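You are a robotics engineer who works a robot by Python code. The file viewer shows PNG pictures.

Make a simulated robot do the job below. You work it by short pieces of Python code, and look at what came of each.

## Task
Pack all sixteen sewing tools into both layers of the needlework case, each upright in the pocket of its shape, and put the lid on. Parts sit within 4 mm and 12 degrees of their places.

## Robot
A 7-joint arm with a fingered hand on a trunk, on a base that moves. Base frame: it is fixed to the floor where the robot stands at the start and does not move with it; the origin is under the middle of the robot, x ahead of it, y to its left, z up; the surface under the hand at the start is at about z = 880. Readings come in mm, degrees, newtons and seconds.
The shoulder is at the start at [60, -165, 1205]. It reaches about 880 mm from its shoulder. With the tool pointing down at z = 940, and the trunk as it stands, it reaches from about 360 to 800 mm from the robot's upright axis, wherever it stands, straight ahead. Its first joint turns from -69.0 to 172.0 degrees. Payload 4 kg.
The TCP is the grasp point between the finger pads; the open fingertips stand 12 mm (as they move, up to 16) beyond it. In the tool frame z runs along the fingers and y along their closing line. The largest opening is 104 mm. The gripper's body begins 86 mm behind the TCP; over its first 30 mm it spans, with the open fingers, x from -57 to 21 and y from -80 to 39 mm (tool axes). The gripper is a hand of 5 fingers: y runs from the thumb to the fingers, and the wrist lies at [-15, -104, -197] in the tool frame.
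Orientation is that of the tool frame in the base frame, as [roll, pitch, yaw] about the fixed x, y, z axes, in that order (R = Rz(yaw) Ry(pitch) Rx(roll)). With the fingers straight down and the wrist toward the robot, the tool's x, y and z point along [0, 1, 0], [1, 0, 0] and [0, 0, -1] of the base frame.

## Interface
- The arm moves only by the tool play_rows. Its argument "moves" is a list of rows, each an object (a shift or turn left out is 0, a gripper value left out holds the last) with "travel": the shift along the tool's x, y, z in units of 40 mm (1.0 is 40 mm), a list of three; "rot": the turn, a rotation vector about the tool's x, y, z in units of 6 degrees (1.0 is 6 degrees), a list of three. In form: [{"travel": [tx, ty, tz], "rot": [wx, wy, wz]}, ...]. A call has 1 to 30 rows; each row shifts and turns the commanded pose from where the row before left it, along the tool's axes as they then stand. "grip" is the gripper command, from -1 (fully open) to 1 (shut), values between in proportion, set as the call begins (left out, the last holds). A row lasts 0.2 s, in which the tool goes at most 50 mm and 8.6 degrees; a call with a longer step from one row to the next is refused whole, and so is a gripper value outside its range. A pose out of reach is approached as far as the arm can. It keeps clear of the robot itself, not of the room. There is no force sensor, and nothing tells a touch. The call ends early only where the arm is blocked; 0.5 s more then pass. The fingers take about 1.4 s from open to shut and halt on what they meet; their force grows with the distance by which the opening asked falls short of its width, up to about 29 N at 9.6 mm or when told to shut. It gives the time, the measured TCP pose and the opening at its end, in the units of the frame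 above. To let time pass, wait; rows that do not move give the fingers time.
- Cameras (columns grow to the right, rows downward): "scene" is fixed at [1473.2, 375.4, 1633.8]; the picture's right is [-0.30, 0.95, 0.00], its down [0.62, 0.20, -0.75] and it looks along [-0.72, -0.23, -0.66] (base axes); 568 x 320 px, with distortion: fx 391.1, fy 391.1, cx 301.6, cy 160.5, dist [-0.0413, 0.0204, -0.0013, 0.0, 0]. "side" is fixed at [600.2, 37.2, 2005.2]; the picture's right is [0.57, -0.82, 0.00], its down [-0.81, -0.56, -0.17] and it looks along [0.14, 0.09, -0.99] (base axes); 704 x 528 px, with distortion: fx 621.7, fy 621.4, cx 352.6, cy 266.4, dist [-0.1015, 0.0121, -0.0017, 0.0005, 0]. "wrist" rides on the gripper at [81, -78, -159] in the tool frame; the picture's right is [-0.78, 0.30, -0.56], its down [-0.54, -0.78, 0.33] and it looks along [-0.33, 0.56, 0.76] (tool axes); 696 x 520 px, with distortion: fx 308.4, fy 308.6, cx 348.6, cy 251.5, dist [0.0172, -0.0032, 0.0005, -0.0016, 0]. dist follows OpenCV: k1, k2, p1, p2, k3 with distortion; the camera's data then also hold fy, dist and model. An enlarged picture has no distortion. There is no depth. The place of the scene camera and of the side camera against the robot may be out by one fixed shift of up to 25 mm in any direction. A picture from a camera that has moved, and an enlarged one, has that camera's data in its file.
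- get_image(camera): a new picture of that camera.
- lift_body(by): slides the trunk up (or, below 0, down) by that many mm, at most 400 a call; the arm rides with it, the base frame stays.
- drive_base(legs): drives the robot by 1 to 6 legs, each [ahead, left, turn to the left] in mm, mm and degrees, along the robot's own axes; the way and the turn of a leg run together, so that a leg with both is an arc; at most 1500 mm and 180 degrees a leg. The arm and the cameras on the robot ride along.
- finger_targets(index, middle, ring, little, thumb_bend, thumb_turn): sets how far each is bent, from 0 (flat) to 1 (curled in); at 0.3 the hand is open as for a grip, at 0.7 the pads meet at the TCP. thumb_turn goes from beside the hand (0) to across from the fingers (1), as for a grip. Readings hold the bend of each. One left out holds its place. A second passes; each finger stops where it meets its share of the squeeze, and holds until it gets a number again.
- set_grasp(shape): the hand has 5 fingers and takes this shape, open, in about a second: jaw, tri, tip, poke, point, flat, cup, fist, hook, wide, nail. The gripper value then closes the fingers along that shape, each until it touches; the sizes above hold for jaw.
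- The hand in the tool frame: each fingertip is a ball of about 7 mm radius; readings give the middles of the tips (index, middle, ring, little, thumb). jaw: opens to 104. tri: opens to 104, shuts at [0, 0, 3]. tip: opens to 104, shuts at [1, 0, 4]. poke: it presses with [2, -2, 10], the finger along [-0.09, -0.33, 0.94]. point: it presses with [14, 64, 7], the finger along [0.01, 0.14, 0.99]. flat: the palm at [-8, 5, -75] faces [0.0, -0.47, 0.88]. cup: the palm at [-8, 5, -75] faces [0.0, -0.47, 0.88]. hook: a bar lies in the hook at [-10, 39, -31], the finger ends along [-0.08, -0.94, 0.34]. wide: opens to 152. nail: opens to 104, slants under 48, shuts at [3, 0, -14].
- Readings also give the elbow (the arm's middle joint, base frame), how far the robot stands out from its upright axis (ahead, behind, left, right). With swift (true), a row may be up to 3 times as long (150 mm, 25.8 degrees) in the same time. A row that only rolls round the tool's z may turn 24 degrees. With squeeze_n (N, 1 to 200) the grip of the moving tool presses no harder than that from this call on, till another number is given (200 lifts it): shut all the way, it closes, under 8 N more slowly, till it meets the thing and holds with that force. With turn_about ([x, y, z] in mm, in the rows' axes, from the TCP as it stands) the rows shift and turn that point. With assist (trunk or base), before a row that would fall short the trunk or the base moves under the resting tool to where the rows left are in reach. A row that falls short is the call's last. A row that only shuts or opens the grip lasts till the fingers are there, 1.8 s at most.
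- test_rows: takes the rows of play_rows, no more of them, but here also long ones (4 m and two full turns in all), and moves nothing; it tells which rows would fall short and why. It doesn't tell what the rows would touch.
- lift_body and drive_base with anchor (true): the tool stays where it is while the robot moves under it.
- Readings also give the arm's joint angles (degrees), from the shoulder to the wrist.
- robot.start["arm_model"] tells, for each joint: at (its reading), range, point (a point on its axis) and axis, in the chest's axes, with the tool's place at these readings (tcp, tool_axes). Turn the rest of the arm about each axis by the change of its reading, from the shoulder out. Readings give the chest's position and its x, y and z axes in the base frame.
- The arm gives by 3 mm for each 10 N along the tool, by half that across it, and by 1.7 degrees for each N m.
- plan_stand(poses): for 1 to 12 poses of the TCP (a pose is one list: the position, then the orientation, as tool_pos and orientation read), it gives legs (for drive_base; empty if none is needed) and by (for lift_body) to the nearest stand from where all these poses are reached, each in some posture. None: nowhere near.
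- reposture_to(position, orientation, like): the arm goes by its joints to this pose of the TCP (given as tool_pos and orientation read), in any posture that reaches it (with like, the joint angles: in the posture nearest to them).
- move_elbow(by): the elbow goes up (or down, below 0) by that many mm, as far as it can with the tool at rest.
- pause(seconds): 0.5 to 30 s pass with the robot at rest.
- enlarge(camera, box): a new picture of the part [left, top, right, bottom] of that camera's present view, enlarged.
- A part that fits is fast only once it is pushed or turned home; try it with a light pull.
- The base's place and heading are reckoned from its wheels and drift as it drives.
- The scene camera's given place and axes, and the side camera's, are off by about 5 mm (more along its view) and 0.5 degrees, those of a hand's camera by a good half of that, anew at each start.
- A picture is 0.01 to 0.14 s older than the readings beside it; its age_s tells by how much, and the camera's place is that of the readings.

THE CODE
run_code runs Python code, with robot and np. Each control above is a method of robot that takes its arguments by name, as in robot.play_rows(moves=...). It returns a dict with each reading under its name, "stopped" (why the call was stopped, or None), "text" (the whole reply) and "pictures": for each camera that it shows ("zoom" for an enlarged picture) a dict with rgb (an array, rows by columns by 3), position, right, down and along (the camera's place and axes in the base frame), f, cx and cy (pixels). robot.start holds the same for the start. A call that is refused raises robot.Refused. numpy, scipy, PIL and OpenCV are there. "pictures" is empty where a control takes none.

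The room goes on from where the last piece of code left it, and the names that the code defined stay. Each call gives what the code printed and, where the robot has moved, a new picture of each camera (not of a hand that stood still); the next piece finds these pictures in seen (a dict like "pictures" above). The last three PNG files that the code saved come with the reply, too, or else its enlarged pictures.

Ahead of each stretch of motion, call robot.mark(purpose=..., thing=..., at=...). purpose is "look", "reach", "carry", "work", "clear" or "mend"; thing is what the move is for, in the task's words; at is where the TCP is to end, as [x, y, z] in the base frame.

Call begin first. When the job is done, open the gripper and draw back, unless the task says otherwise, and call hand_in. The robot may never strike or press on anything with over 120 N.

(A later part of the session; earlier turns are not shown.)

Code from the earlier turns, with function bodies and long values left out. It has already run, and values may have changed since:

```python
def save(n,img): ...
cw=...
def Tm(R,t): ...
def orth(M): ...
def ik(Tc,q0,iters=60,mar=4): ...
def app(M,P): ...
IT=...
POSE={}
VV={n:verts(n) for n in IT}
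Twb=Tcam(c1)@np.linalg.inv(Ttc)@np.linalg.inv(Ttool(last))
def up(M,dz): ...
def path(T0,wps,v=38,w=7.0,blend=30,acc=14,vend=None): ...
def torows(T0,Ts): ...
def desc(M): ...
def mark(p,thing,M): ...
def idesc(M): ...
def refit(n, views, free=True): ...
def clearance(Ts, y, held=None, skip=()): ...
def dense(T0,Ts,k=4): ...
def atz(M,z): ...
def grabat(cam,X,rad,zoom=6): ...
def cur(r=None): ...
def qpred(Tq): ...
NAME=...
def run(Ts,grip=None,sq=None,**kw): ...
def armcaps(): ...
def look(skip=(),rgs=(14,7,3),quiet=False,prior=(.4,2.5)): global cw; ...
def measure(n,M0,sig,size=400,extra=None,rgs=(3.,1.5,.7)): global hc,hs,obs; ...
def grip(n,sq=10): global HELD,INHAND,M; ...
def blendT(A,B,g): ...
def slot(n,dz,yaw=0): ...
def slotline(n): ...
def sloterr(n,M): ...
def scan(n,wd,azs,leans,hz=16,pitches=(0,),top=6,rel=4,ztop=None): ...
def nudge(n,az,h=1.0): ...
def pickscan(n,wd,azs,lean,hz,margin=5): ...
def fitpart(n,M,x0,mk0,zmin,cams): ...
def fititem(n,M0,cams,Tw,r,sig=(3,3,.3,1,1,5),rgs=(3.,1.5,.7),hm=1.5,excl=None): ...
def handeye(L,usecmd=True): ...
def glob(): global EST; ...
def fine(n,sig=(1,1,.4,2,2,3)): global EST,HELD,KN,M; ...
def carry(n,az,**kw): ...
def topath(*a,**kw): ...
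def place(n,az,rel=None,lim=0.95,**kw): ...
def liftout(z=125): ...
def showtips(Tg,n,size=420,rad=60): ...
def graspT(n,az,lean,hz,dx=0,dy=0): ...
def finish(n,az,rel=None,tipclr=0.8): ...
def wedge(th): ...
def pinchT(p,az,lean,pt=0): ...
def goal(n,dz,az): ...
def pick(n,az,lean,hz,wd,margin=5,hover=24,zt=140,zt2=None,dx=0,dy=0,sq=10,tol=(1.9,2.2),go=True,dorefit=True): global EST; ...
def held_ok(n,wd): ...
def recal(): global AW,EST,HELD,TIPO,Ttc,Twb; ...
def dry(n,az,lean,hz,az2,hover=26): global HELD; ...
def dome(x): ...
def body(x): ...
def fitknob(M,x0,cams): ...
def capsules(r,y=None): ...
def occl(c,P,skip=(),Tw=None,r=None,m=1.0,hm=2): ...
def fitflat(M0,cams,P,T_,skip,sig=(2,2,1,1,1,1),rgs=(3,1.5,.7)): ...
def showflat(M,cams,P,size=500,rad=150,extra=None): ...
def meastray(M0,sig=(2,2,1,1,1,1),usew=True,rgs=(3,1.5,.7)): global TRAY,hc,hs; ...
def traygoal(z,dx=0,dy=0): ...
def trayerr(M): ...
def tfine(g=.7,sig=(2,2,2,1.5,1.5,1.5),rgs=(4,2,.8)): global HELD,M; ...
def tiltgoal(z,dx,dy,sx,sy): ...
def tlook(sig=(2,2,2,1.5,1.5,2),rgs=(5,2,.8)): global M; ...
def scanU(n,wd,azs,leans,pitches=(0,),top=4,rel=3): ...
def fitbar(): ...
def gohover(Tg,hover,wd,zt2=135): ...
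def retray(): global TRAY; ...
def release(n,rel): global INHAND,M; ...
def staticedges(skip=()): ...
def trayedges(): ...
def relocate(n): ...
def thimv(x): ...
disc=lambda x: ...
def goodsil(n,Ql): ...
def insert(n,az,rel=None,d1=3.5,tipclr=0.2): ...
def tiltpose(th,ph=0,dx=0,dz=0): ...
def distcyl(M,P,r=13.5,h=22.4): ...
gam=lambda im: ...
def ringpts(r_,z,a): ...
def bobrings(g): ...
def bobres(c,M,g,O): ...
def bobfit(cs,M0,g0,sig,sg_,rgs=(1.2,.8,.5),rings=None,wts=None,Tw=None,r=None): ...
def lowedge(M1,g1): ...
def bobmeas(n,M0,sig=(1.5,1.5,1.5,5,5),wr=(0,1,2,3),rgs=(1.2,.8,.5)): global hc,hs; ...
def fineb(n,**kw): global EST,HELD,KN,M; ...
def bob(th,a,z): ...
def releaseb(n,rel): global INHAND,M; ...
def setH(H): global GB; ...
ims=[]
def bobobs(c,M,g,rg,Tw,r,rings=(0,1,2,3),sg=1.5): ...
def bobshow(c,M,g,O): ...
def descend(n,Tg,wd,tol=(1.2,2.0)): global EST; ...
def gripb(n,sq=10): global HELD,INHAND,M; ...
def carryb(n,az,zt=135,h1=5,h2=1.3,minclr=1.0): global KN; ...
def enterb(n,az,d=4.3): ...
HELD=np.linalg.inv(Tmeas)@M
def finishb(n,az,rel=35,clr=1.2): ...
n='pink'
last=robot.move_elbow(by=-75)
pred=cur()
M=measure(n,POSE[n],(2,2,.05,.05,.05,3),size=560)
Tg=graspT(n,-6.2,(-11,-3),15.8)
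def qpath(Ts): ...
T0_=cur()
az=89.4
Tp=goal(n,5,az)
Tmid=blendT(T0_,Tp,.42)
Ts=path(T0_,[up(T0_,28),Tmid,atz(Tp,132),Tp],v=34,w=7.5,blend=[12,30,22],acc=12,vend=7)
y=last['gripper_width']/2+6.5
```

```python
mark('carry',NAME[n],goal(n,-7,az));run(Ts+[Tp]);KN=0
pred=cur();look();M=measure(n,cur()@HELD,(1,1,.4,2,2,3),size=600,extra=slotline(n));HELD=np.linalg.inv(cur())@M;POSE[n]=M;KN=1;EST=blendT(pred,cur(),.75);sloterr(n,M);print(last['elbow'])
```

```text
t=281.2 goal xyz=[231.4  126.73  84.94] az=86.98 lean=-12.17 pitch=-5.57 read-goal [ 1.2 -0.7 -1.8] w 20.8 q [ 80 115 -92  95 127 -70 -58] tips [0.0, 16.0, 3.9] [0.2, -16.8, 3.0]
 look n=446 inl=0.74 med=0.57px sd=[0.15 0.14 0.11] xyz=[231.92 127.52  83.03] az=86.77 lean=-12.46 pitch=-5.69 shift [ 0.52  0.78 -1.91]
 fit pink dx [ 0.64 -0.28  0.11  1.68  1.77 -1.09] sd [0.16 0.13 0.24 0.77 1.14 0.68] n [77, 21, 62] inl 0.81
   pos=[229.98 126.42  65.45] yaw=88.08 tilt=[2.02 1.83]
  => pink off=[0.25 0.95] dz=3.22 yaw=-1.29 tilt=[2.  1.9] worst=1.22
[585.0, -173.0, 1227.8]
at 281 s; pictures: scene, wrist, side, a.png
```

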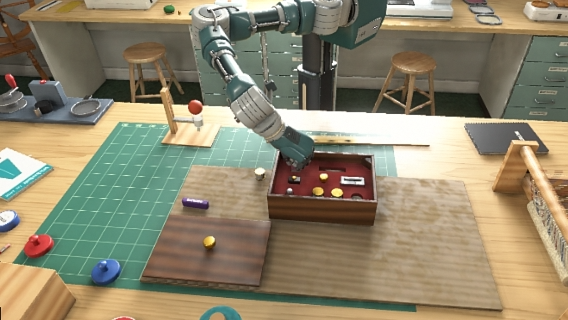

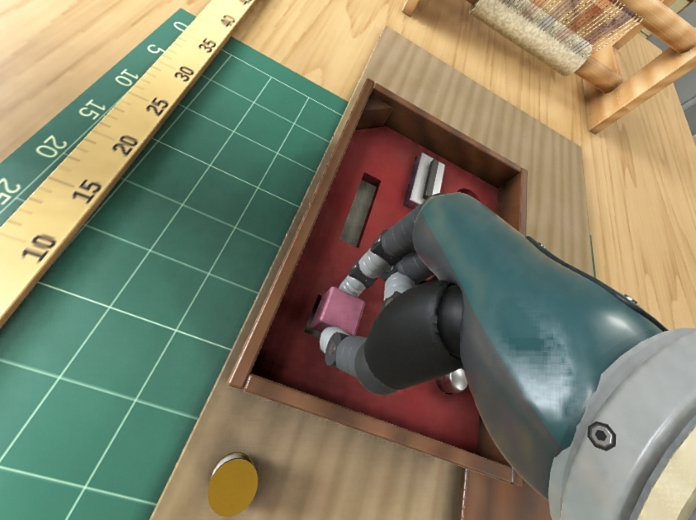

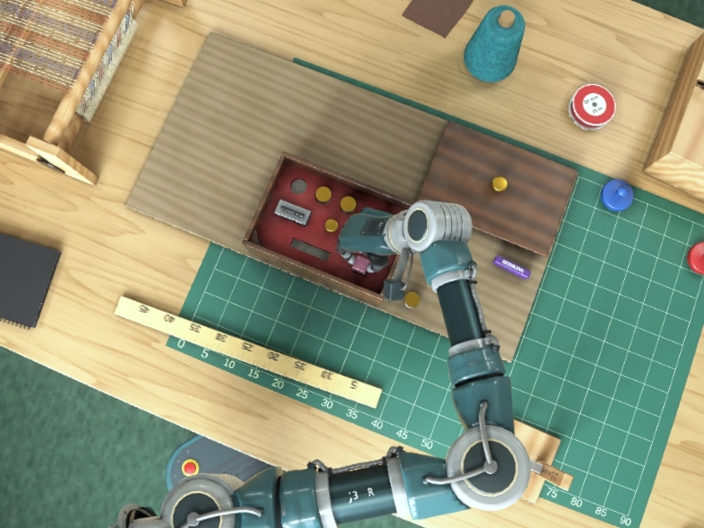

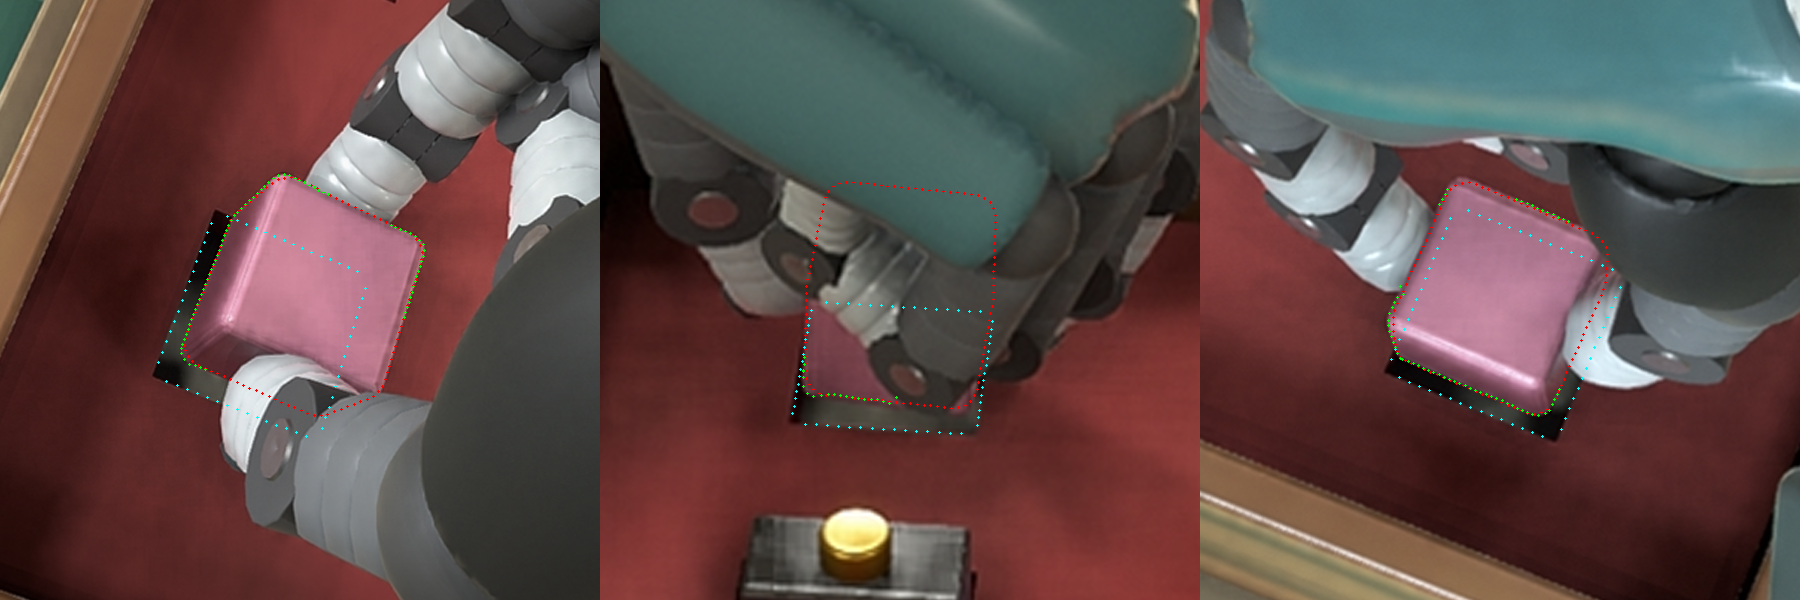

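```python
Tq=goal(n,1.3,az);run(path(cur(),[Tq],v=5,w=2,acc=4)+[Tq]);w_,dz,tl=fine(n)
if w_<1.2 and tl<2.8: insert(n,az,31)
```

```text
t=282.2 goal xyz=[231.02 126.04  81.19] az=87.94 lean=-10.54 pitch=-3.74 read-goal [0.9 1.6 0.2] w 20.8 q [ 81 116 -93  96 127 -69 -61] tips [0.0, 16.0, 3.9] [0.2, -16.8, 3.0]
 look n=435 inl=0.78 med=0.54px sd=[0.15 0.14 0.12] xyz=[231.14 125.67  81.31] az=88.01 lean=-10.44 pitch=-3.93 shift [ 0.12 -0.37  0.12]
 fit pink dx [ 0.14  0.17 -0.28  0.44  1.11 -1.17] sd [0.15 0.11 0.19 0.68 1.07 0.62] n [77, 29, 58] inl 0.84
   pos=[229.58 124.9   63.37] yaw=88.29 tilt=[0.37 1.29]
  => pink off=[-0.13 -0.58] dz=1.14 yaw=-1.09 tilt=[0.4 1.3] worst=0.81
t=283.1 goal xyz=[231.16 125.87  76.7 ] az=89.08 lean=-10.11 pitch=-2.63 read-goal [ 0.1 -0.6 -1.8] w 20.5 q [ 81 116 -94  96 128 -69 -64] tips [0.0, 16.0, 3.9] [0.2, -16.8, 3.0]
 look n=422 inl=0.81 med=0.50px sd=[0.15 0.13 0.14] xyz=[231.41 126.    78.03] az=89.03 lean=-10.04 pitch=-2.79 shift [0.25 0.13 1.33]
 fit pink dx [ 0.09 -0.02 -0.08  0.14  1.14 -0.38] sd [0.19 0.17 0.5  0.77 1.21 0.62] n [77, 10, 58] inl 0.81
   pos=[229.97 125.35  60.  ] yaw=88.95 tilt=[0.08 1.3 ]
  => pink off=[ 0.25 -0.13] dz=-2.24 yaw=-0.43 tilt=[0.1 1.3] worst=0.34
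NOT IN
at 283 s; pictures: scene, wrist, side, a.png
```

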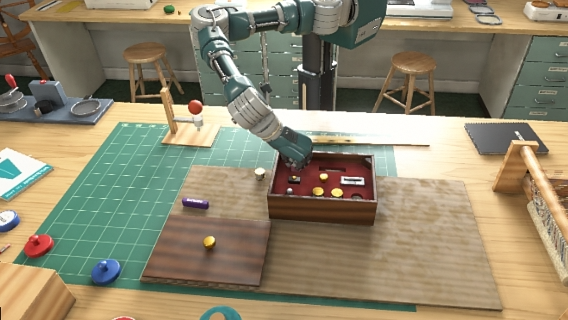

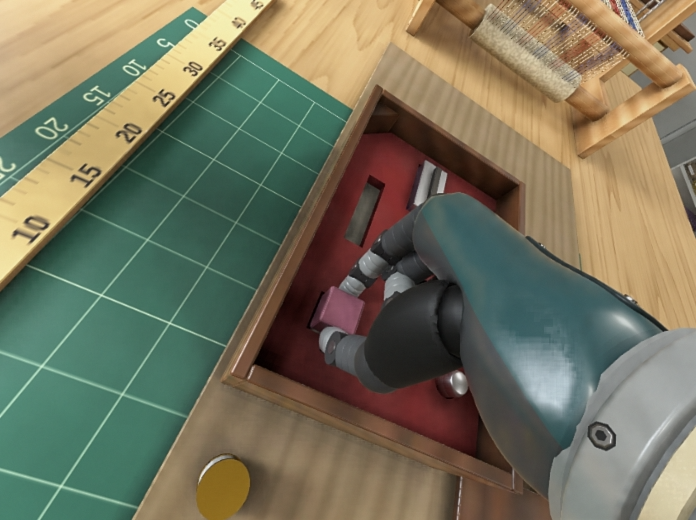

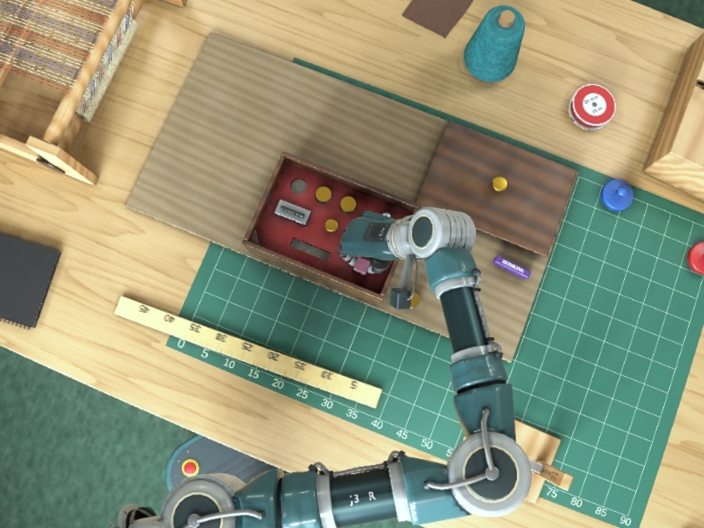

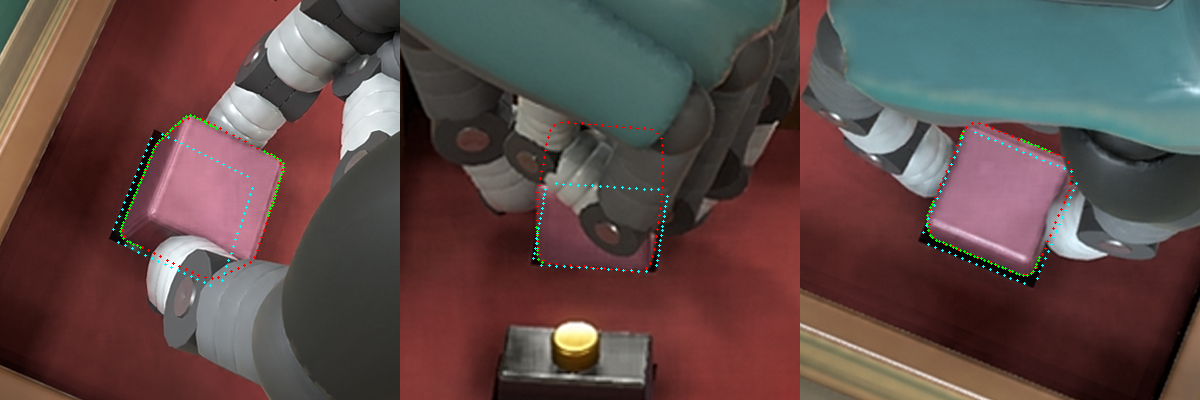

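```python
ft=np.array(last['fingertips'])[[0,4]];low=app(goal(n,0,az),ft)[:,2].min()-7-slot(n,0)[2,3];dep=min(9.6,low-1.2);print(dep)
run(path(cur(),[goal(n,-dep,az)],v=3.0,acc=4));w_,dz,tl=fine(n,(1.5,1.5,1.5,5,5,3))
if dz<-dep+1.5 and tl<3.5: release(n,33)
```

```text
5.589839949482079
t=283.8 goal xyz=[231.13 125.73  74.69] az=89.46 lean=-9.98 pitch=-1.49 read-goal [-0.2 -0.9  1.2] w 20.5 q [ 82 116 -95  95 130 -69 -66] tips [0.0, 16.0, 3.9] [0.2, -16.8, 3.0]
 look n=410 inl=0.82 med=0.49px sd=[0.15 0.14 0.16] xyz=[231.06 125.38  74.36] az=89.54 lean=-10.25 pitch=-1.61 shift [-0.06 -0.35 -0.33]
 fit pink dx [-0.01  0.08  0.2   0.39 -0.36  0.13] sd [0.21 0.18 0.56 1.83 1.94 0.88] n [42, 4, 22] inl 0.79
   pos=[229.38 125.18  56.52] yaw=89.57 tilt=[ 0.66 -0.25]
  => pink off=[-0.33 -0.31] dz=-5.71 yaw=0.19 tilt=[ 0.7 -0.2] worst=0.37
t=285.3 None w 36.1 tips [-0.1, 26.6, 4.0] [0.4, -24.7, 3.7]
 look n=406 inl=0.81 med=0.49px sd=[0.15 0.12 0.14] xyz=[230.82 125.45  74.08] az=89.57 lean=-9.81 pitch=-1.30 shift [-0.28 -0.13 -0.47]
 fit pink dx [-0.96 -0.69 -0.61  0.11  0.02  0.03] sd [0.17 0.17 0.44 1.63 1.67 0.79] n [52, 5, 36] inl 0.88
   pos=[230.37 124.51  51.63] yaw=89.57 tilt=[0.11 0.01]
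  => pink off=[ 0.67 -0.96] dz=-10.61 yaw=0.19 tilt=[0.1 0. ] worst=1.00
at 285 s; pictures: scene, wrist, side, a.png
```

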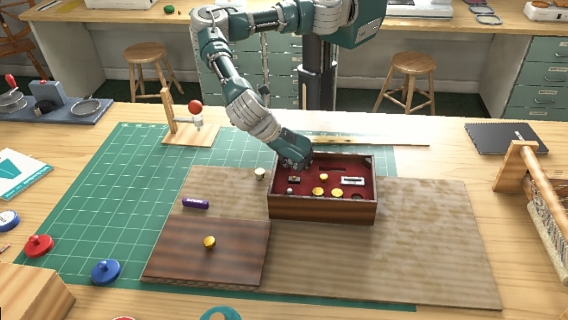

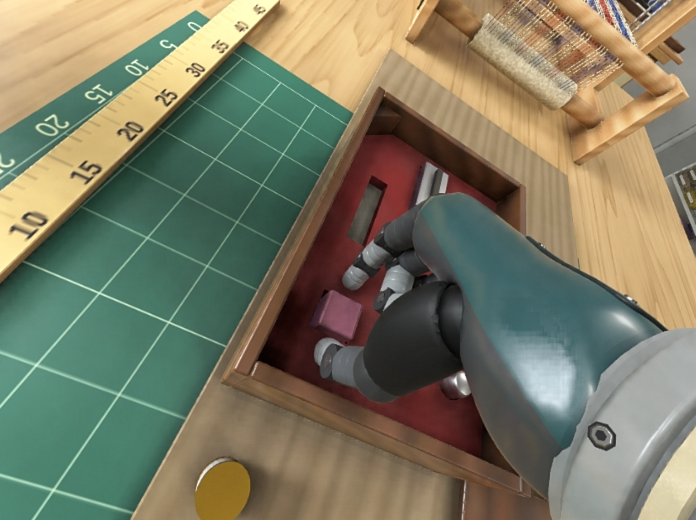

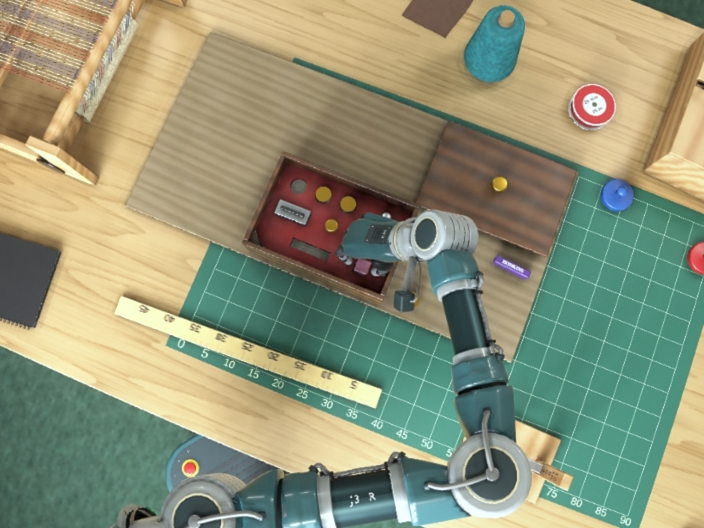

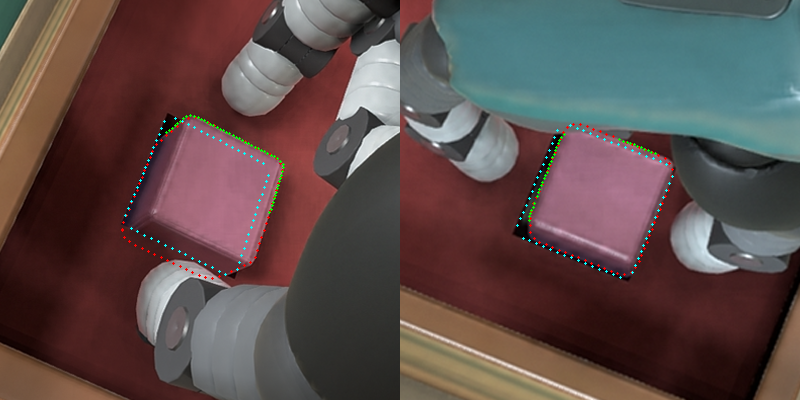

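```python
n='spC';Tg=graspT(n,116,(13,0),16.3)
glob();T0_=cur();Ts=path(T0_,[atz(T0_,130),atz(Tg,130),up(Tg,24)],v=36,blend=[25,30],acc=13)
c1=clearance(dense(T0_,Ts)[5:],26);print(len(Ts),c1,clearance(dense(T0_,Ts)[:6],25.6));print(qpath(Ts)[::3].astype(int))
assert c1.get('wall',9)>4
mark('reach',NAME[n],Tg);run(Ts)
pred=cur();look(rgs=(20,10,5,3));EST=blendT(pred,cur(),.7)
M=bobmeas(n,POSE[n],(2,2,.1,.1,.1),rgs=(1.6,1,.6));POSE[n]=Tm(np.eye(3),[M[0,3],M[1,3],8.2]);print(last['elbow'])
```

```text
12 {'wall': 8.6, 'pink': 11.2, 'spC': 13.8, 'tray': 16.5} {'tray': 3.2, 'wall': 3.8, 'pink': 4.9}
[[  82  116  -94   95  130  -70  -66    0]
 [  83  120  -87   96  129  -77  -69    0]
 [  89  127  -89   95  128  -83  -93    0]
 [  94  130  -99   94  126  -81 -109    0]]
t=288.7 goal xyz=[212.83  23.71  51.76] az=116.00 lean=13.00 pitch=-0.00 read-goal [-0.1 -0.2 -0.9] w 34.6 q [  94  130 -103   93  126  -78 -111] tips [0.1, 23.8, 3.9] [0.4, -24.7, 3.7]
 look n=293 inl=0.80 med=0.44px sd=[0.24 0.08 0.16] xyz=[212.99  23.8   50.35] az=115.94 lean=12.62 pitch=0.15 shift [ 0.16  0.09 -1.41]
 bob pos=[214.14  23.62   8.35] yaw=0.00 tilt=[ 0.01 -0.04] g [13.45 22.15  3.   12.6 ] sd [0.04 0.05 0.07 0.09 0.09 0.   0.   0.   0.  ] inl 0.82
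[510.9, -226.6, 1183.0]
at 289 s; pictures: scene, wrist, side, a.png
```

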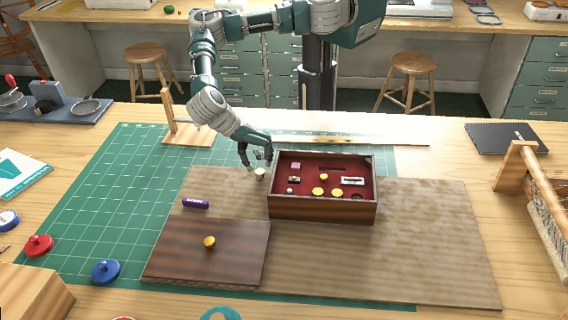

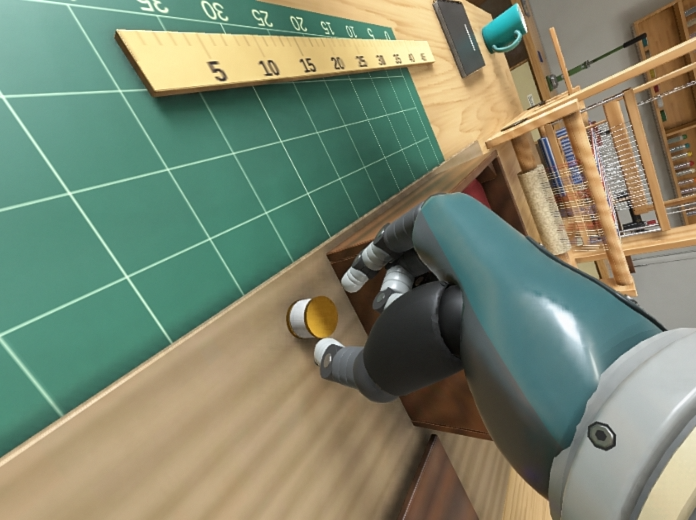

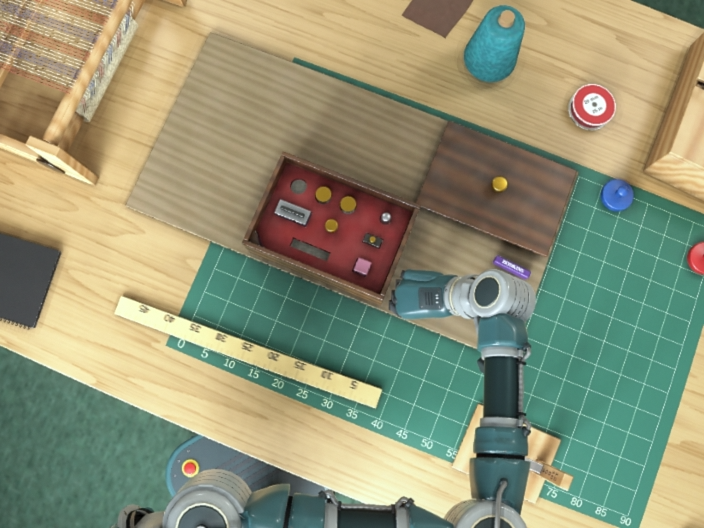

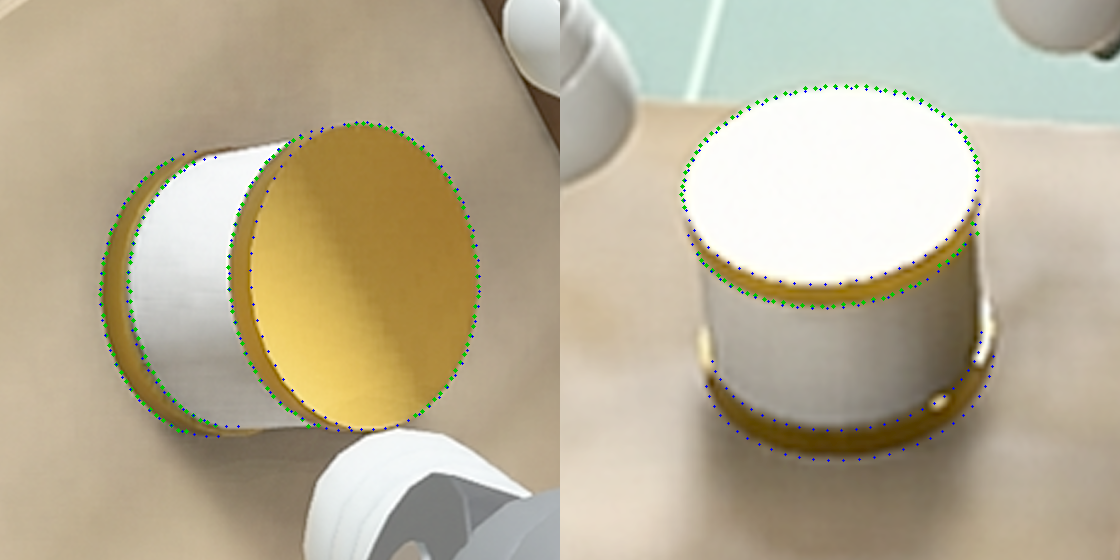

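```python
Tg=graspT(n,116,(13,0),16.3);descend(n,Tg,36);gripb(n)
```

```text
clearance {'wall': 8.1, 'tray': 18.4}
t=289.8 goal xyz=[213.27  23.84  27.76] az=116.00 lean=13.00 pitch=0.00 read-goal [ 0.7  0.8 -1.1] w 34.6 q [  96  130 -107   92  125  -75 -113] tips [0.1, 23.8, 3.9] [0.4, -24.7, 3.7]
 elbow [ -77. -151.  296.]
 look n=269 inl=0.85 med=0.45px sd=[0.2  0.07 0.13] xyz=[213.89  24.13  28.35] az=115.91 lean=13.00 pitch=0.08 shift [0.63 0.29 0.59]
 off in tool [-0.81 -0.01 -0.42]
t=291.2 None w 23.5 tips [0.9, 18.4, 4.3] [0.3, -18.6, 3.4]
 look n=233 inl=0.87 med=0.33px sd=[0.15 0.07 0.14] xyz=[213.49  23.82  27.22] az=115.94 lean=13.00 pitch=0.05 shift [-0.4  -0.31 -1.13]
 bob pos=[213.63  23.11   8.73] yaw=0.00 tilt=[-0.16  0.6 ] g [13.45 22.15  3.   12.6 ] sd [0.05 0.06 0.07 0.27 0.25 0.   0.   0.   0.  ] inl 0.80
  bobbin in tool [[ 0.9 -0.5  3.4]]
at 291 s; pictures: scene, wrist, side, a.png
```

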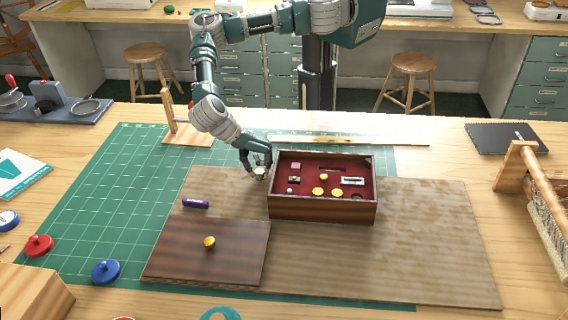

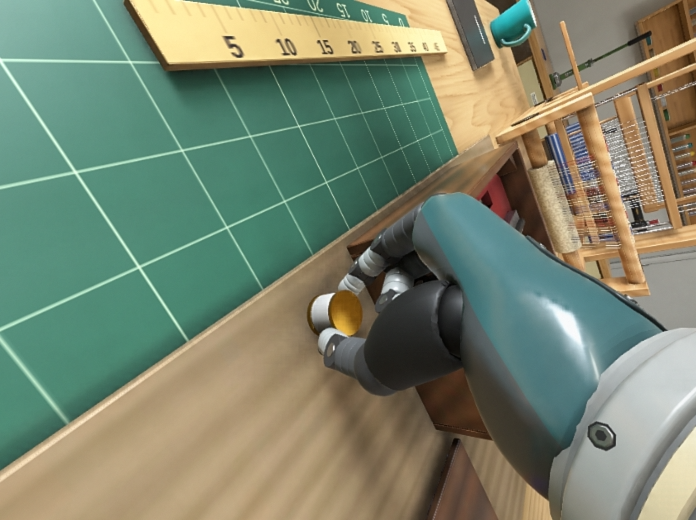

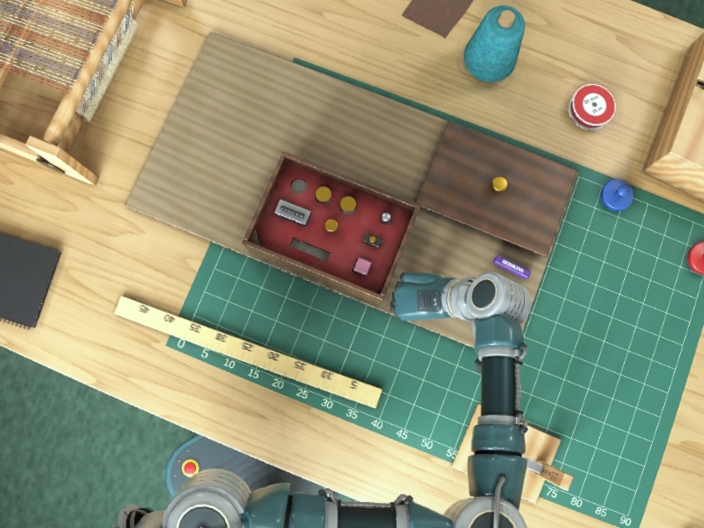

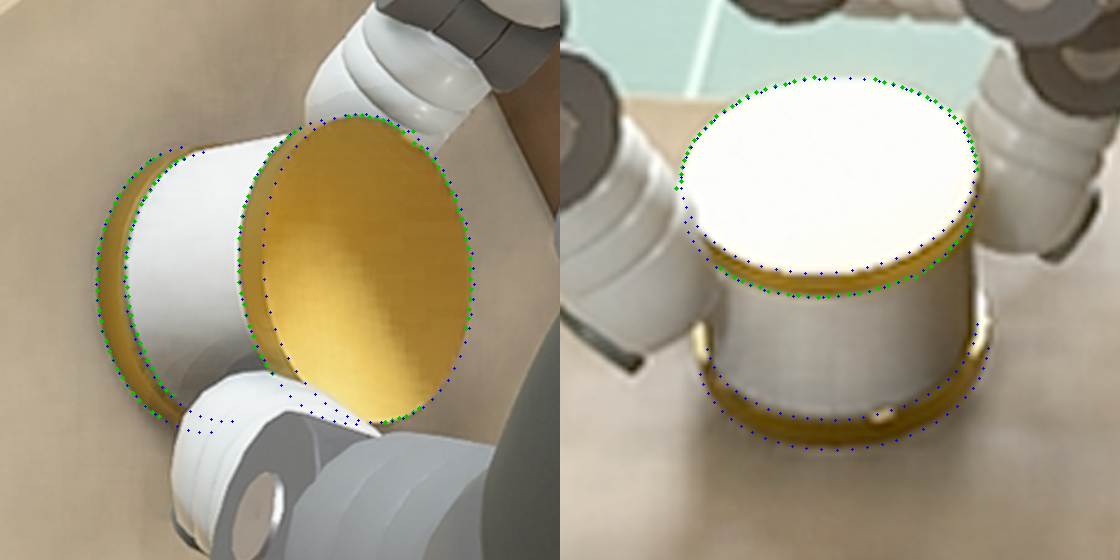

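```python
az=130
glob();Tp=goal(n,5,az);T0_=cur();Ts=path(T0_,[atz(T0_,135),atz(Tp,135),Tp],v=34,blend=[35,22],acc=12,vend=7);print(qpath(Ts)[::3].astype(int));print(robot.test_rows(moves=torows(cur(),Ts))['text'][:60])
carryb(n,az,minclr=3)
```

```text
[[  96  130 -106   92  125  -76 -113    0]
 [  91  131  -92   95  128  -84 -106    0]
 [  90  118  -89   94  128  -82  -99    0]
 [  90  103  -89   87  128  -79  -96    0]
 [  89   90  -90   77  129  -77  -98    0]
 [  86   89  -93   77  131  -73 -102    0]]
every row is in reach
fingertips at the last pose, as now be
 carry 16 {'tray': 5.1, 'wall': 8.2, 'silver': 15.5, 'spA': 15.8} release {'tray': 1.0, 'wall': 6.3, 'silver': 7.1, 'spA': 9.6} (array([  99,   89, -107,   77,  131,  -73, -102]), np.float64(0.1))
t=295.5 goal xyz=[322.2  281.96  85.74] az=130.00 lean=13.12 pitch=0.65 read-goal [ 0.6  0.7 -2.3] w 21.3 q [  83   89  -90   78  131  -73 -101] tips [0.9, 18.4, 4.3] [0.7, -17.8, 3.8]
 look n=329 inl=0.73 med=0.49px sd=[0.16 0.12 0.09] xyz=[323.31 283.26  83.91] az=129.85 lean=13.04 pitch=0.59 shift [ 1.11  1.31 -1.83]
 bob pos=[323.26 283.48  64.29] yaw=13.91 tilt=[ 0.94 -0.4 ] g [13.45 22.15  3.   12.6 ] sd [0.04 0.07 0.08 0.26 0.24 0.   0.   0.   0.  ] inl 0.91
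  highest bottom edge [-11.71   6.83   2.3 ] outermost [ 5.68 14.54  2.07] 15.61
  bobbin in tool [[ 0.8 -0.1  4.5]]
  => spC off=[0.82 2.  ] dz=2.06 yaw=0.00 tilt=[ 0.9 -0.4] worst=2.17
t=296.4 goal xyz=[322.15 281.41  83.15] az=130.00 lean=13.51 pitch=-0.33 read-goal [ 1.5 -0.5 -1.4] w 21.3 q [  83   90  -90   79  130  -72 -101] tips [0.9, 18.4, 4.3] [0.7, -17.8, 3.8]
 look n=346 inl=0.73 med=0.58px sd=[0.15 0.12 0.09] xyz=[322.76 281.04  83.  ] az=129.89 lean=13.35 pitch=-0.36 shift [ 0.61 -0.36 -0.15]
 bob pos=[322.99 281.04  63.42] yaw=13.94 tilt=[0.08 0.1 ] g [13.45 22.15  3.   12.6 ] sd [0.05 0.07 0.08 0.27 0.25 0.   0.   0.   0.  ] inl 0.92
  highest bottom edge [ -7.34 -11.32   1.22] outermost [11.45 -8.36  1.19] 14.18
  bobbin in tool [[ 0.9 -0.1  4.5]]
  => spC off=[ 0.58 -0.44] dz=1.19 yaw=0.00 tilt=[0.1 0.1] worst=0.73
at 296 s; pictures: scene, wrist, side, a.png
```

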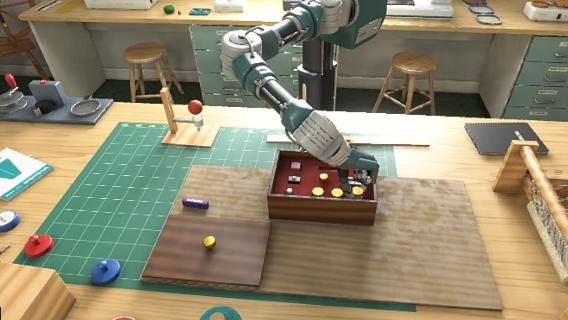

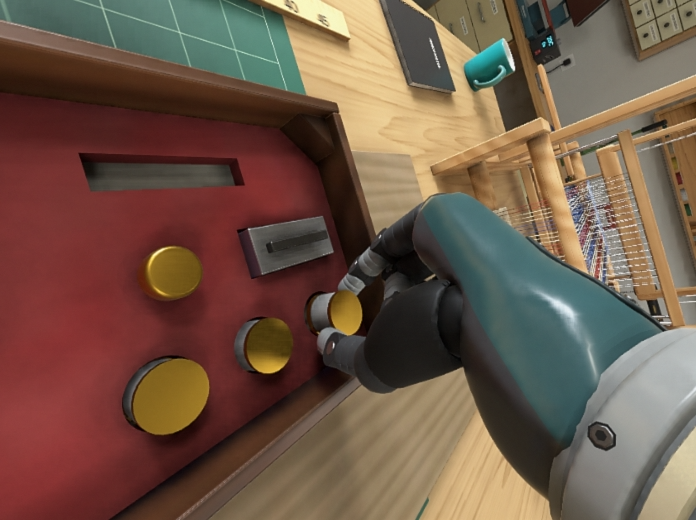

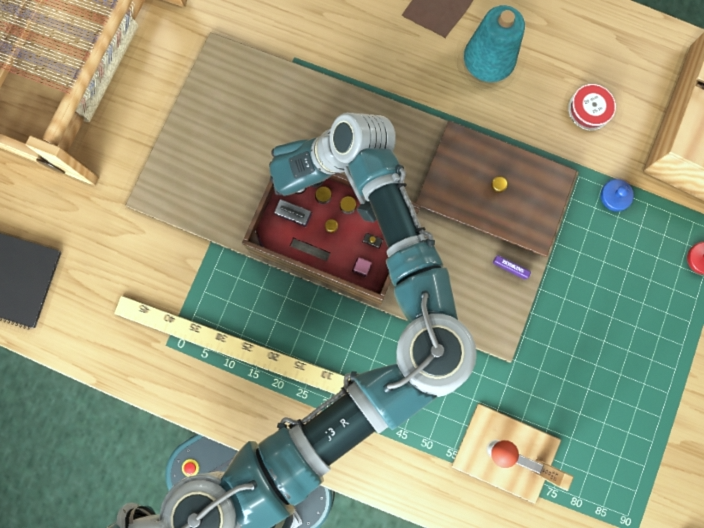

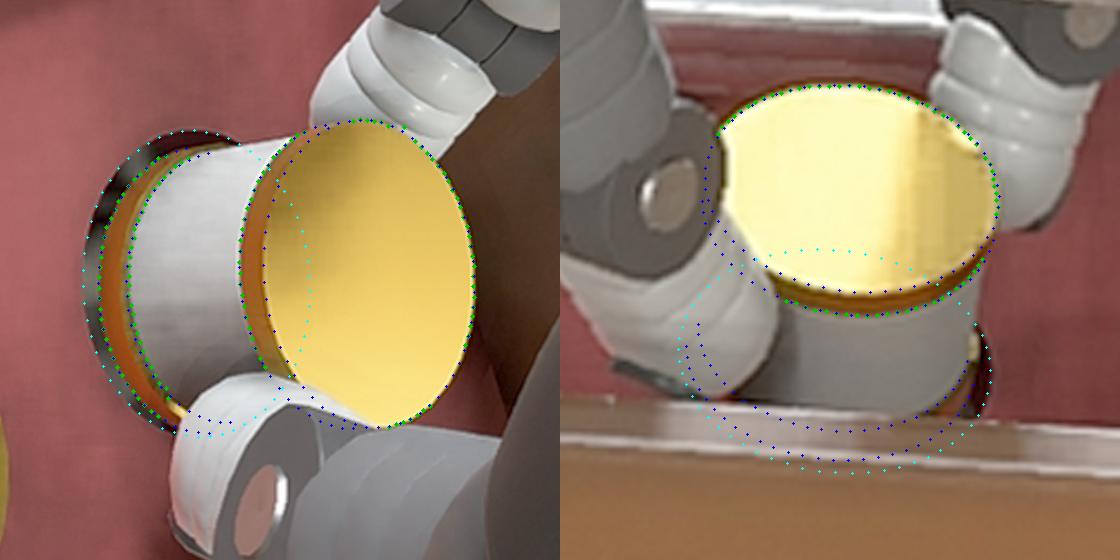

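```python
run([goal(n,.8,az),goal(n,-1.2,az),goal(n,-4.3,az)]);H0=HELD.copy();fineb(n,sig=(.8,.8,.6,4,4),wr=(0,1),rgs=(1.2,.8,.6))
```

```text
t=297.3 goal xyz=[322.15 281.45  77.52] az=130.00 lean=13.48 pitch=-0.33 read-goal [-0.1 -0.3  0.9] w 21.3 q [  82   90  -90   79  130  -72 -102] tips [0.9, 18.4, 4.3] [0.7, -17.8, 3.8]
 look n=338 inl=0.72 med=0.56px sd=[0.16 0.12 0.09] xyz=[322.08 281.26  78.17] az=129.85 lean=13.42 pitch=-0.32 shift [-0.08 -0.19  0.66]
 bob pos=[322.33 281.17  58.59] yaw=13.90 tilt=[0.01 0.25] g [13.45 22.15  3.   12.6 ] sd [0.06 0.09 0.08 0.34 0.39 0.   0.   0.   0.  ] inl 0.98
  highest bottom edge [ -0.34 -13.76  -3.58] outermost [ -3.81 -13.23  -3.59] 13.77
  bobbin in tool [[ 0.9 -0.2  4.5]]
  => spC off=[-0.08 -0.31] dz=-3.64 yaw=0.00 tilt=[0.  0.2] worst=0.32
at 297 s; pictures: scene, wrist, side, a.png
```

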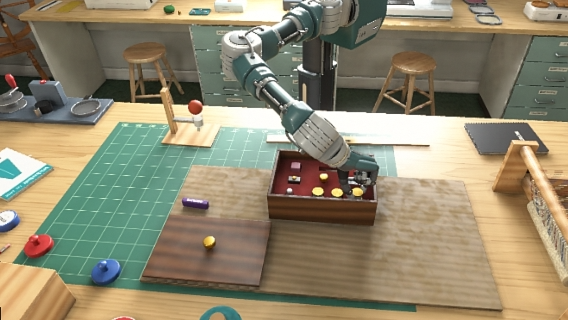

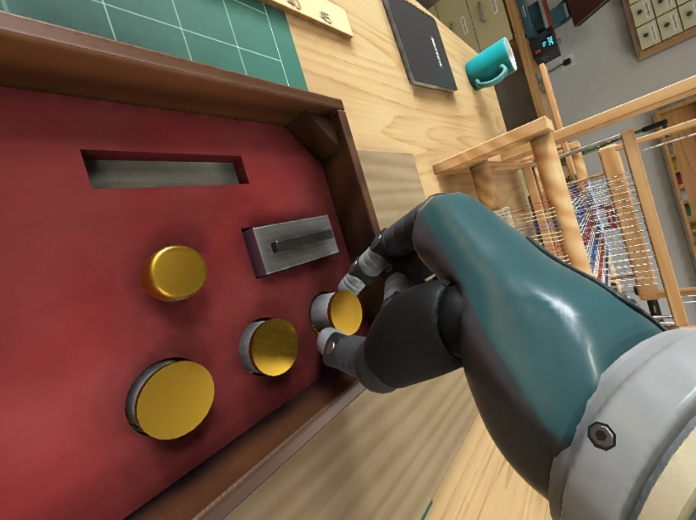

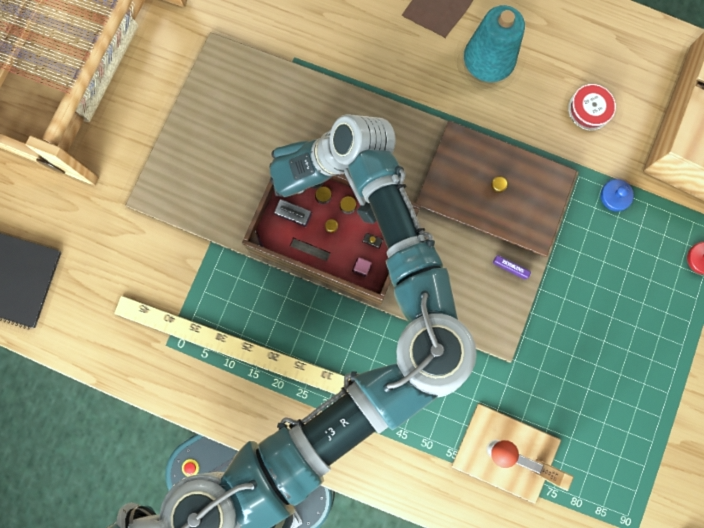

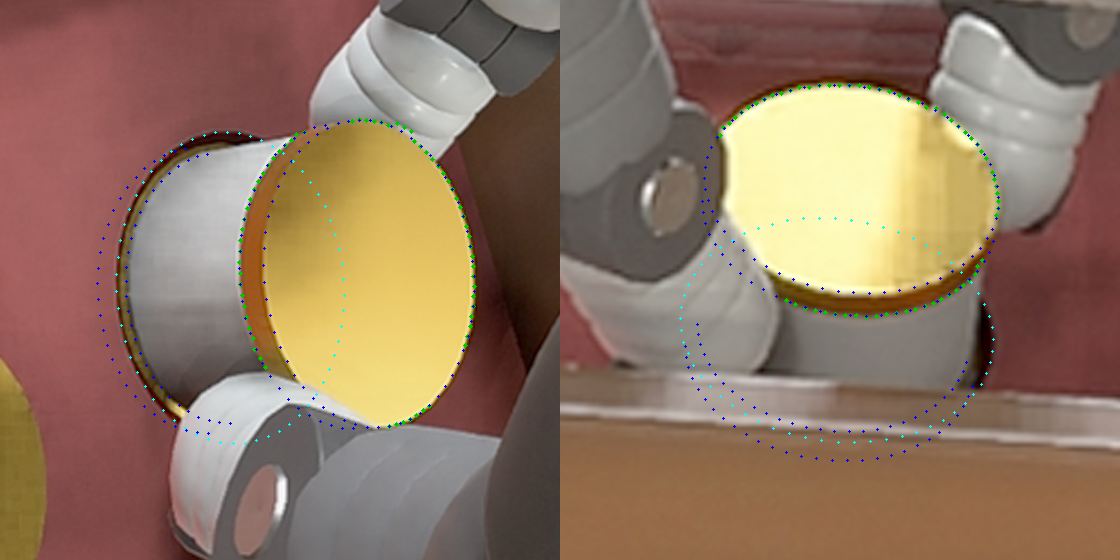

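```python
finishb(n,az,33)
n='bodkins';relocate(n);print(idesc(POSE[n]),IT[n][1])
for lean in (-8,-12,-16):
    pickscan(n,68,(84.6,),(lean,0),16,margin=4)
    Tq=pinchT(slot(n,9.8)[:3,3],89.4,lean,0);cl=clearance([up(Tq,z) for z in (0,4,8,16,25,35)],34+7+4,None,(n,));print(' place',lean,cl,*qpred(Tq))
print('across')
for lean in (0,-10,10):
  for pt in (-12,-6,0):
    Tq=pinchT(slot(n,9.8)[:3,3],-.6,lean,pt);cl=clearance([up(Tq,z) for z in (0,4,8,16,25,35)],7+7+3,None,(n,));print(' place',lean,pt,cl,*qpred(Tq))
```

```text
depth 6.943786784547153
t=298.0 goal xyz=[322.16 281.49  74.87] az=130.00 lean=13.59 pitch=-0.14 read-goal [0.3 0.3 1.4] w 21.3 q [  82   90  -90   78  130  -71 -102] tips [0.9, 18.4, 4.3] [0.7, -17.8, 3.8]
t=299.3 None w 34.6 tips [1.1, 24.4, 4.6] [-0.3, -24.4, 2.2]
 look n=338 inl=0.73 med=0.62px sd=[0.15 0.11 0.08] xyz=[322.31 280.99  74.9 ] az=129.84 lean=13.41 pitch=-0.29 shift [ 0.15 -0.5   0.03]
 bob pos=[323.21 280.21  52.38] yaw=14.09 tilt=[-2.06  2.41] g [13.45 22.15  3.   12.6 ] sd [0.07 0.1  0.1  0.64 0.49 0.   0.   0.   0.  ] inl 0.72
  => spC off=[ 0.81 -1.27] dz=-9.85 yaw=0.00 tilt=[-2.1  2.4] worst=1.50
 fit bodkins dx [-0.25 -0.02  0.    0.    0.   -0.05] sd [0.04 0.08 0.02 0.02 0.02 0.13] n [204, 218] inl 1.00
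pos=[ 335.87 -121.79    8.2 ] yaw=-5.41 tilt=[ 0. -0.] [14, 68, 22, 3.5]
84.6 {} [ 161  100 -145    7  103 -103 -113] 13.8
 place -8 {'tray': 1.8, 'trayknob': 19.9} [ 78 109 -91 102 127 -58 -55] 0.0
84.6 {} [ 100   97 -145   20  162  -94 -112] 25.3
 place -12 {'tray': 1.8, 'trayknob': 17.4} [ 78 107 -92  99 130 -61 -55] 0.0
84.6 {} [  99   96 -145   20  162  -95 -109] 33.7
 place -16 {'tray': 1.8, 'trayknob': 14.9, 'silver': 17.6} [ 79 105 -93  95 132 -64 -55] 0.0
across
 place 0 -12 {'tray': -1.5, 'wall': 0.8, 'trayknob': 2.3, 'silver': 14.0} [ 58 108 -71 125  65 -68  81] 0.0
 place 0 -6 {'wall': -2.2, 'tray': 0.3, 'trayknob': 3.3, 'silver': 15.0} [ 86 108 -95 129  54 -76  81] 0.0
 place 0 0 {'wall': -5.4, 'tray': 1.9, 'trayknob': 4.8, 'silver': 16.5} [ 71 109 -86 133  46 -72  90] 0.1
 place -10 -12 {'tray': -1.4, 'trayknob': 0.5, 'wall': 0.8, 'silver': 15.3} [ 14 126 -52 125  69 -29  94] 0.0
 place -10 -6 {'wall': -2.2, 'tray': 0.3, 'trayknob': 1.9, 'silver': 16.8} [ -4 136 -48 129  31 -21 140] 0.1
 place -10 0 {'wall': -5.3, 'tray': 1.8, 'trayknob': 3.3, 'silver': 18.6} [-19 145 -49 132 162  29  16] 11.3
 place 10 -12 {'tray': -1.4, 'wall': 0.7, 'trayknob': 3.6, 'silver': 12.1} [ 50 102 -61 124  63 -81  81] 0.0
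 place 10 -6 {'wall': -2.6, 'tray': 0.3, 'trayknob': 4.7, 'silver': 13.2} [ 37 105 -53 128  57 -78  88] 0.0
 place 10 0 {'wall': -6.2, 'tray': 1.8, 'trayknob': 6.4, 'silver': 14.3} [ 28 107 -49 132  49 -76  95] 0.3
at 299 s; pictures: scene, wrist, side, a.png
```

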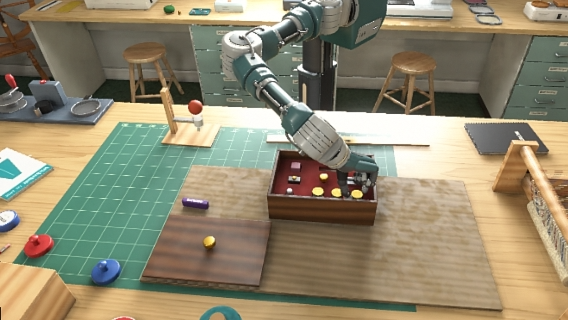

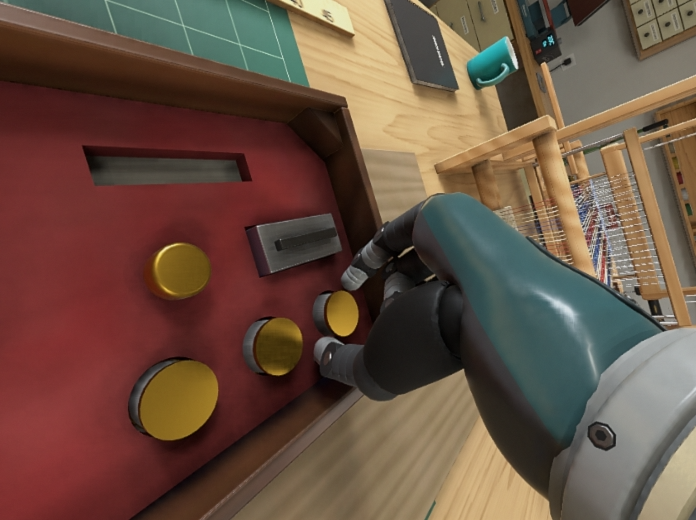

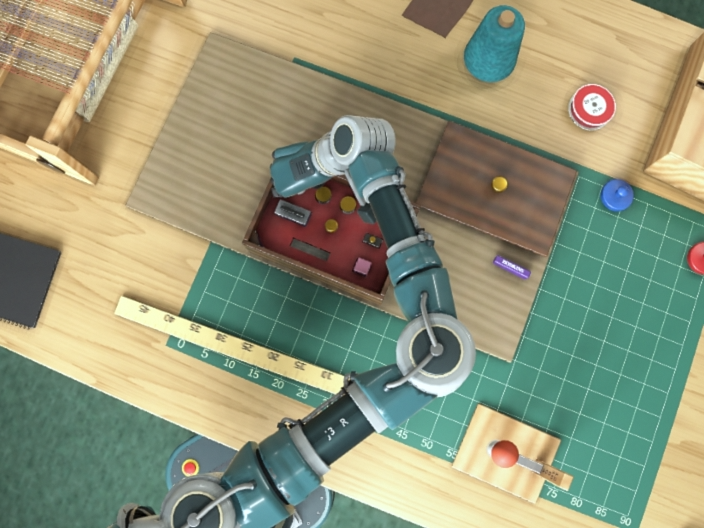

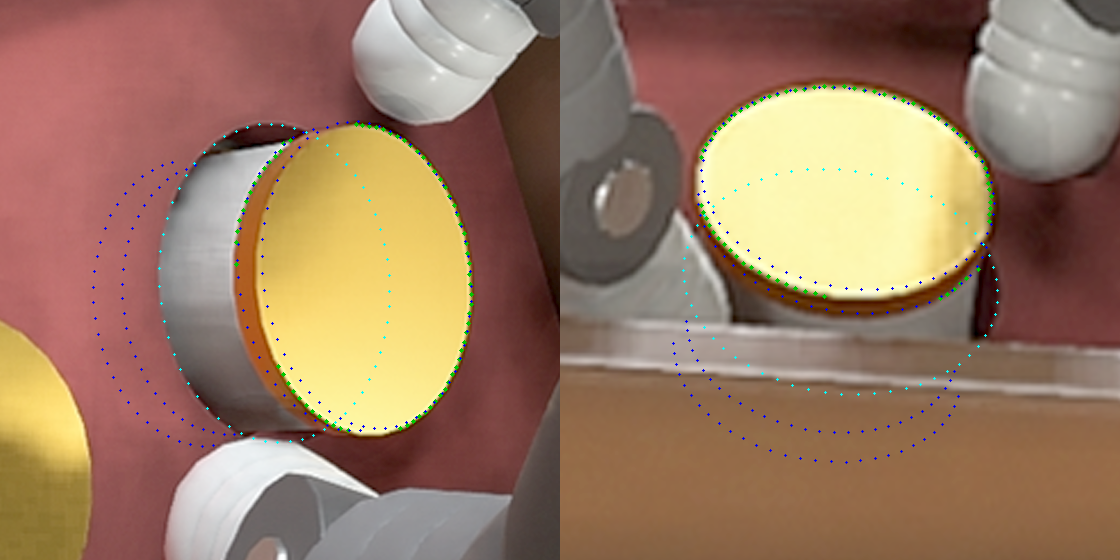

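```python
POSE['spC']=Tm(np.eye(3),[322.6,280.8,52.25])
for lean in (-12,0,6,12,18):
  for pt in (0,-3):
    Tg=graspT(n,84.6,(lean,pt),16);T0_=cur()
    t=robot.test_rows(moves=torows(cur(),[atz(T0_,135),atz(Tg,135),Tg]))['text'].split('fingertips')[0][:260]
    Tq=pinchT(slot(n,9.8)[:3,3],89.4,lean,pt);cl=clearance([up(Tq,z) for z in (0,4,8,16,25,35)],34+7+4,None,(n,))
    print(lean,pt,*qpred(Tg),cl,t.strip())
for lean in (-10,0,10):
    Tg=graspT(n,-95.4,(lean,0),16);Tq=pinchT(slot(n,9.8)[:3,3],-90.6,lean,0);print(lean,*qpred(Tg),*qpred(Tq))
print(app(Twb,[last['chest position']]),Twb.round(3))
save('a.png',ims[0][::6,::6])
```

```text
-12 0 [ 100   97 -145   20  162  -94 -112] 25.3 {'tray': 1.8, 'trayknob': 17.4} would fall short: row 2, 3 (row 2: joint 6 at its end (1 is at the shoulder); short by 42.0 mm and 5.0 degrees; no clear posture reaches the last pose from here; it does with the base 0.0 mm ahead and -100.0 to the left; it does with the tool turned by [3.0, -
-12 -3 [  98   95 -145   20  162  -94 -111] 21.6 {'tray': -0.3, 'trayknob': 18.1, 'silver': 18.9} would fall short: row 2, 3 (row 2: joint 6 at its end (1 is at the shoulder); short by 34.0 mm and 4.0 degrees; no clear posture reaches the last pose from here; it does with the base 0.0 mm ahead and -100.0 to the left; it does with the tool turned by [3.0, -
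0 0 [ 104   99 -145   20  162  -91 -118] 0.6 {'tray': 1.9, 'wall': 17.8} every row is in reach
0 -3 [  90  101 -129   27  158  -87 -116] 0.2 {'tray': -0.3, 'wall': 18.3} every row is in reach
6 0 [  89  107 -121   36  154  -81 -118] 0.2 {'tray': 1.8, 'wall': 15.4} every row is in reach
6 -3 [  86  109 -116   41  150  -78 -115] 0.1 {'tray': -0.3, 'wall': 15.6} every row is in reach
12 0 [  88  113 -115   46  151  -74 -119] 0.0 {'tray': 1.8, 'wall': 12.9} every row is in reach
12 -3 [  86  114 -113   50  147  -71 -116] 0.0 {'tray': -0.3, 'wall': 13.0} every row is in reach
18 0 [  89  118 -113   54  149  -67 -121] 0.0 {'tray': 1.8, 'wall': 10.6} every row is in reach
18 -3 [  88  119 -111   57  145  -64 -118] 0.0 {'tray': -0.2, 'wall': 10.3} every row is in reach
-10 [ -64  136  -63   85   16   20 -102] 0.0 [ 128   77 -145  118   79 -110 -170] 27.5
0 [  72  116 -122   91   83  -79 -170] 329.1 [ 127   75 -145  115   86 -110 -170] 51.6
10 [ -64   69   59   84   76 -107 -170] 320.7 [ -61  104   46  112   91 -113 -170] 76.4
[[-336.2   222.71  323.8 ]] [[   0.98    0.19    0.   -534.85]
 [  -0.19    0.98    0.    163.87]
 [   0.     -0.      1.   -880.95]
 [   0.      0.      0.      1.  ]]
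at 299 s; pictures: scene, wrist, side, a.png
```

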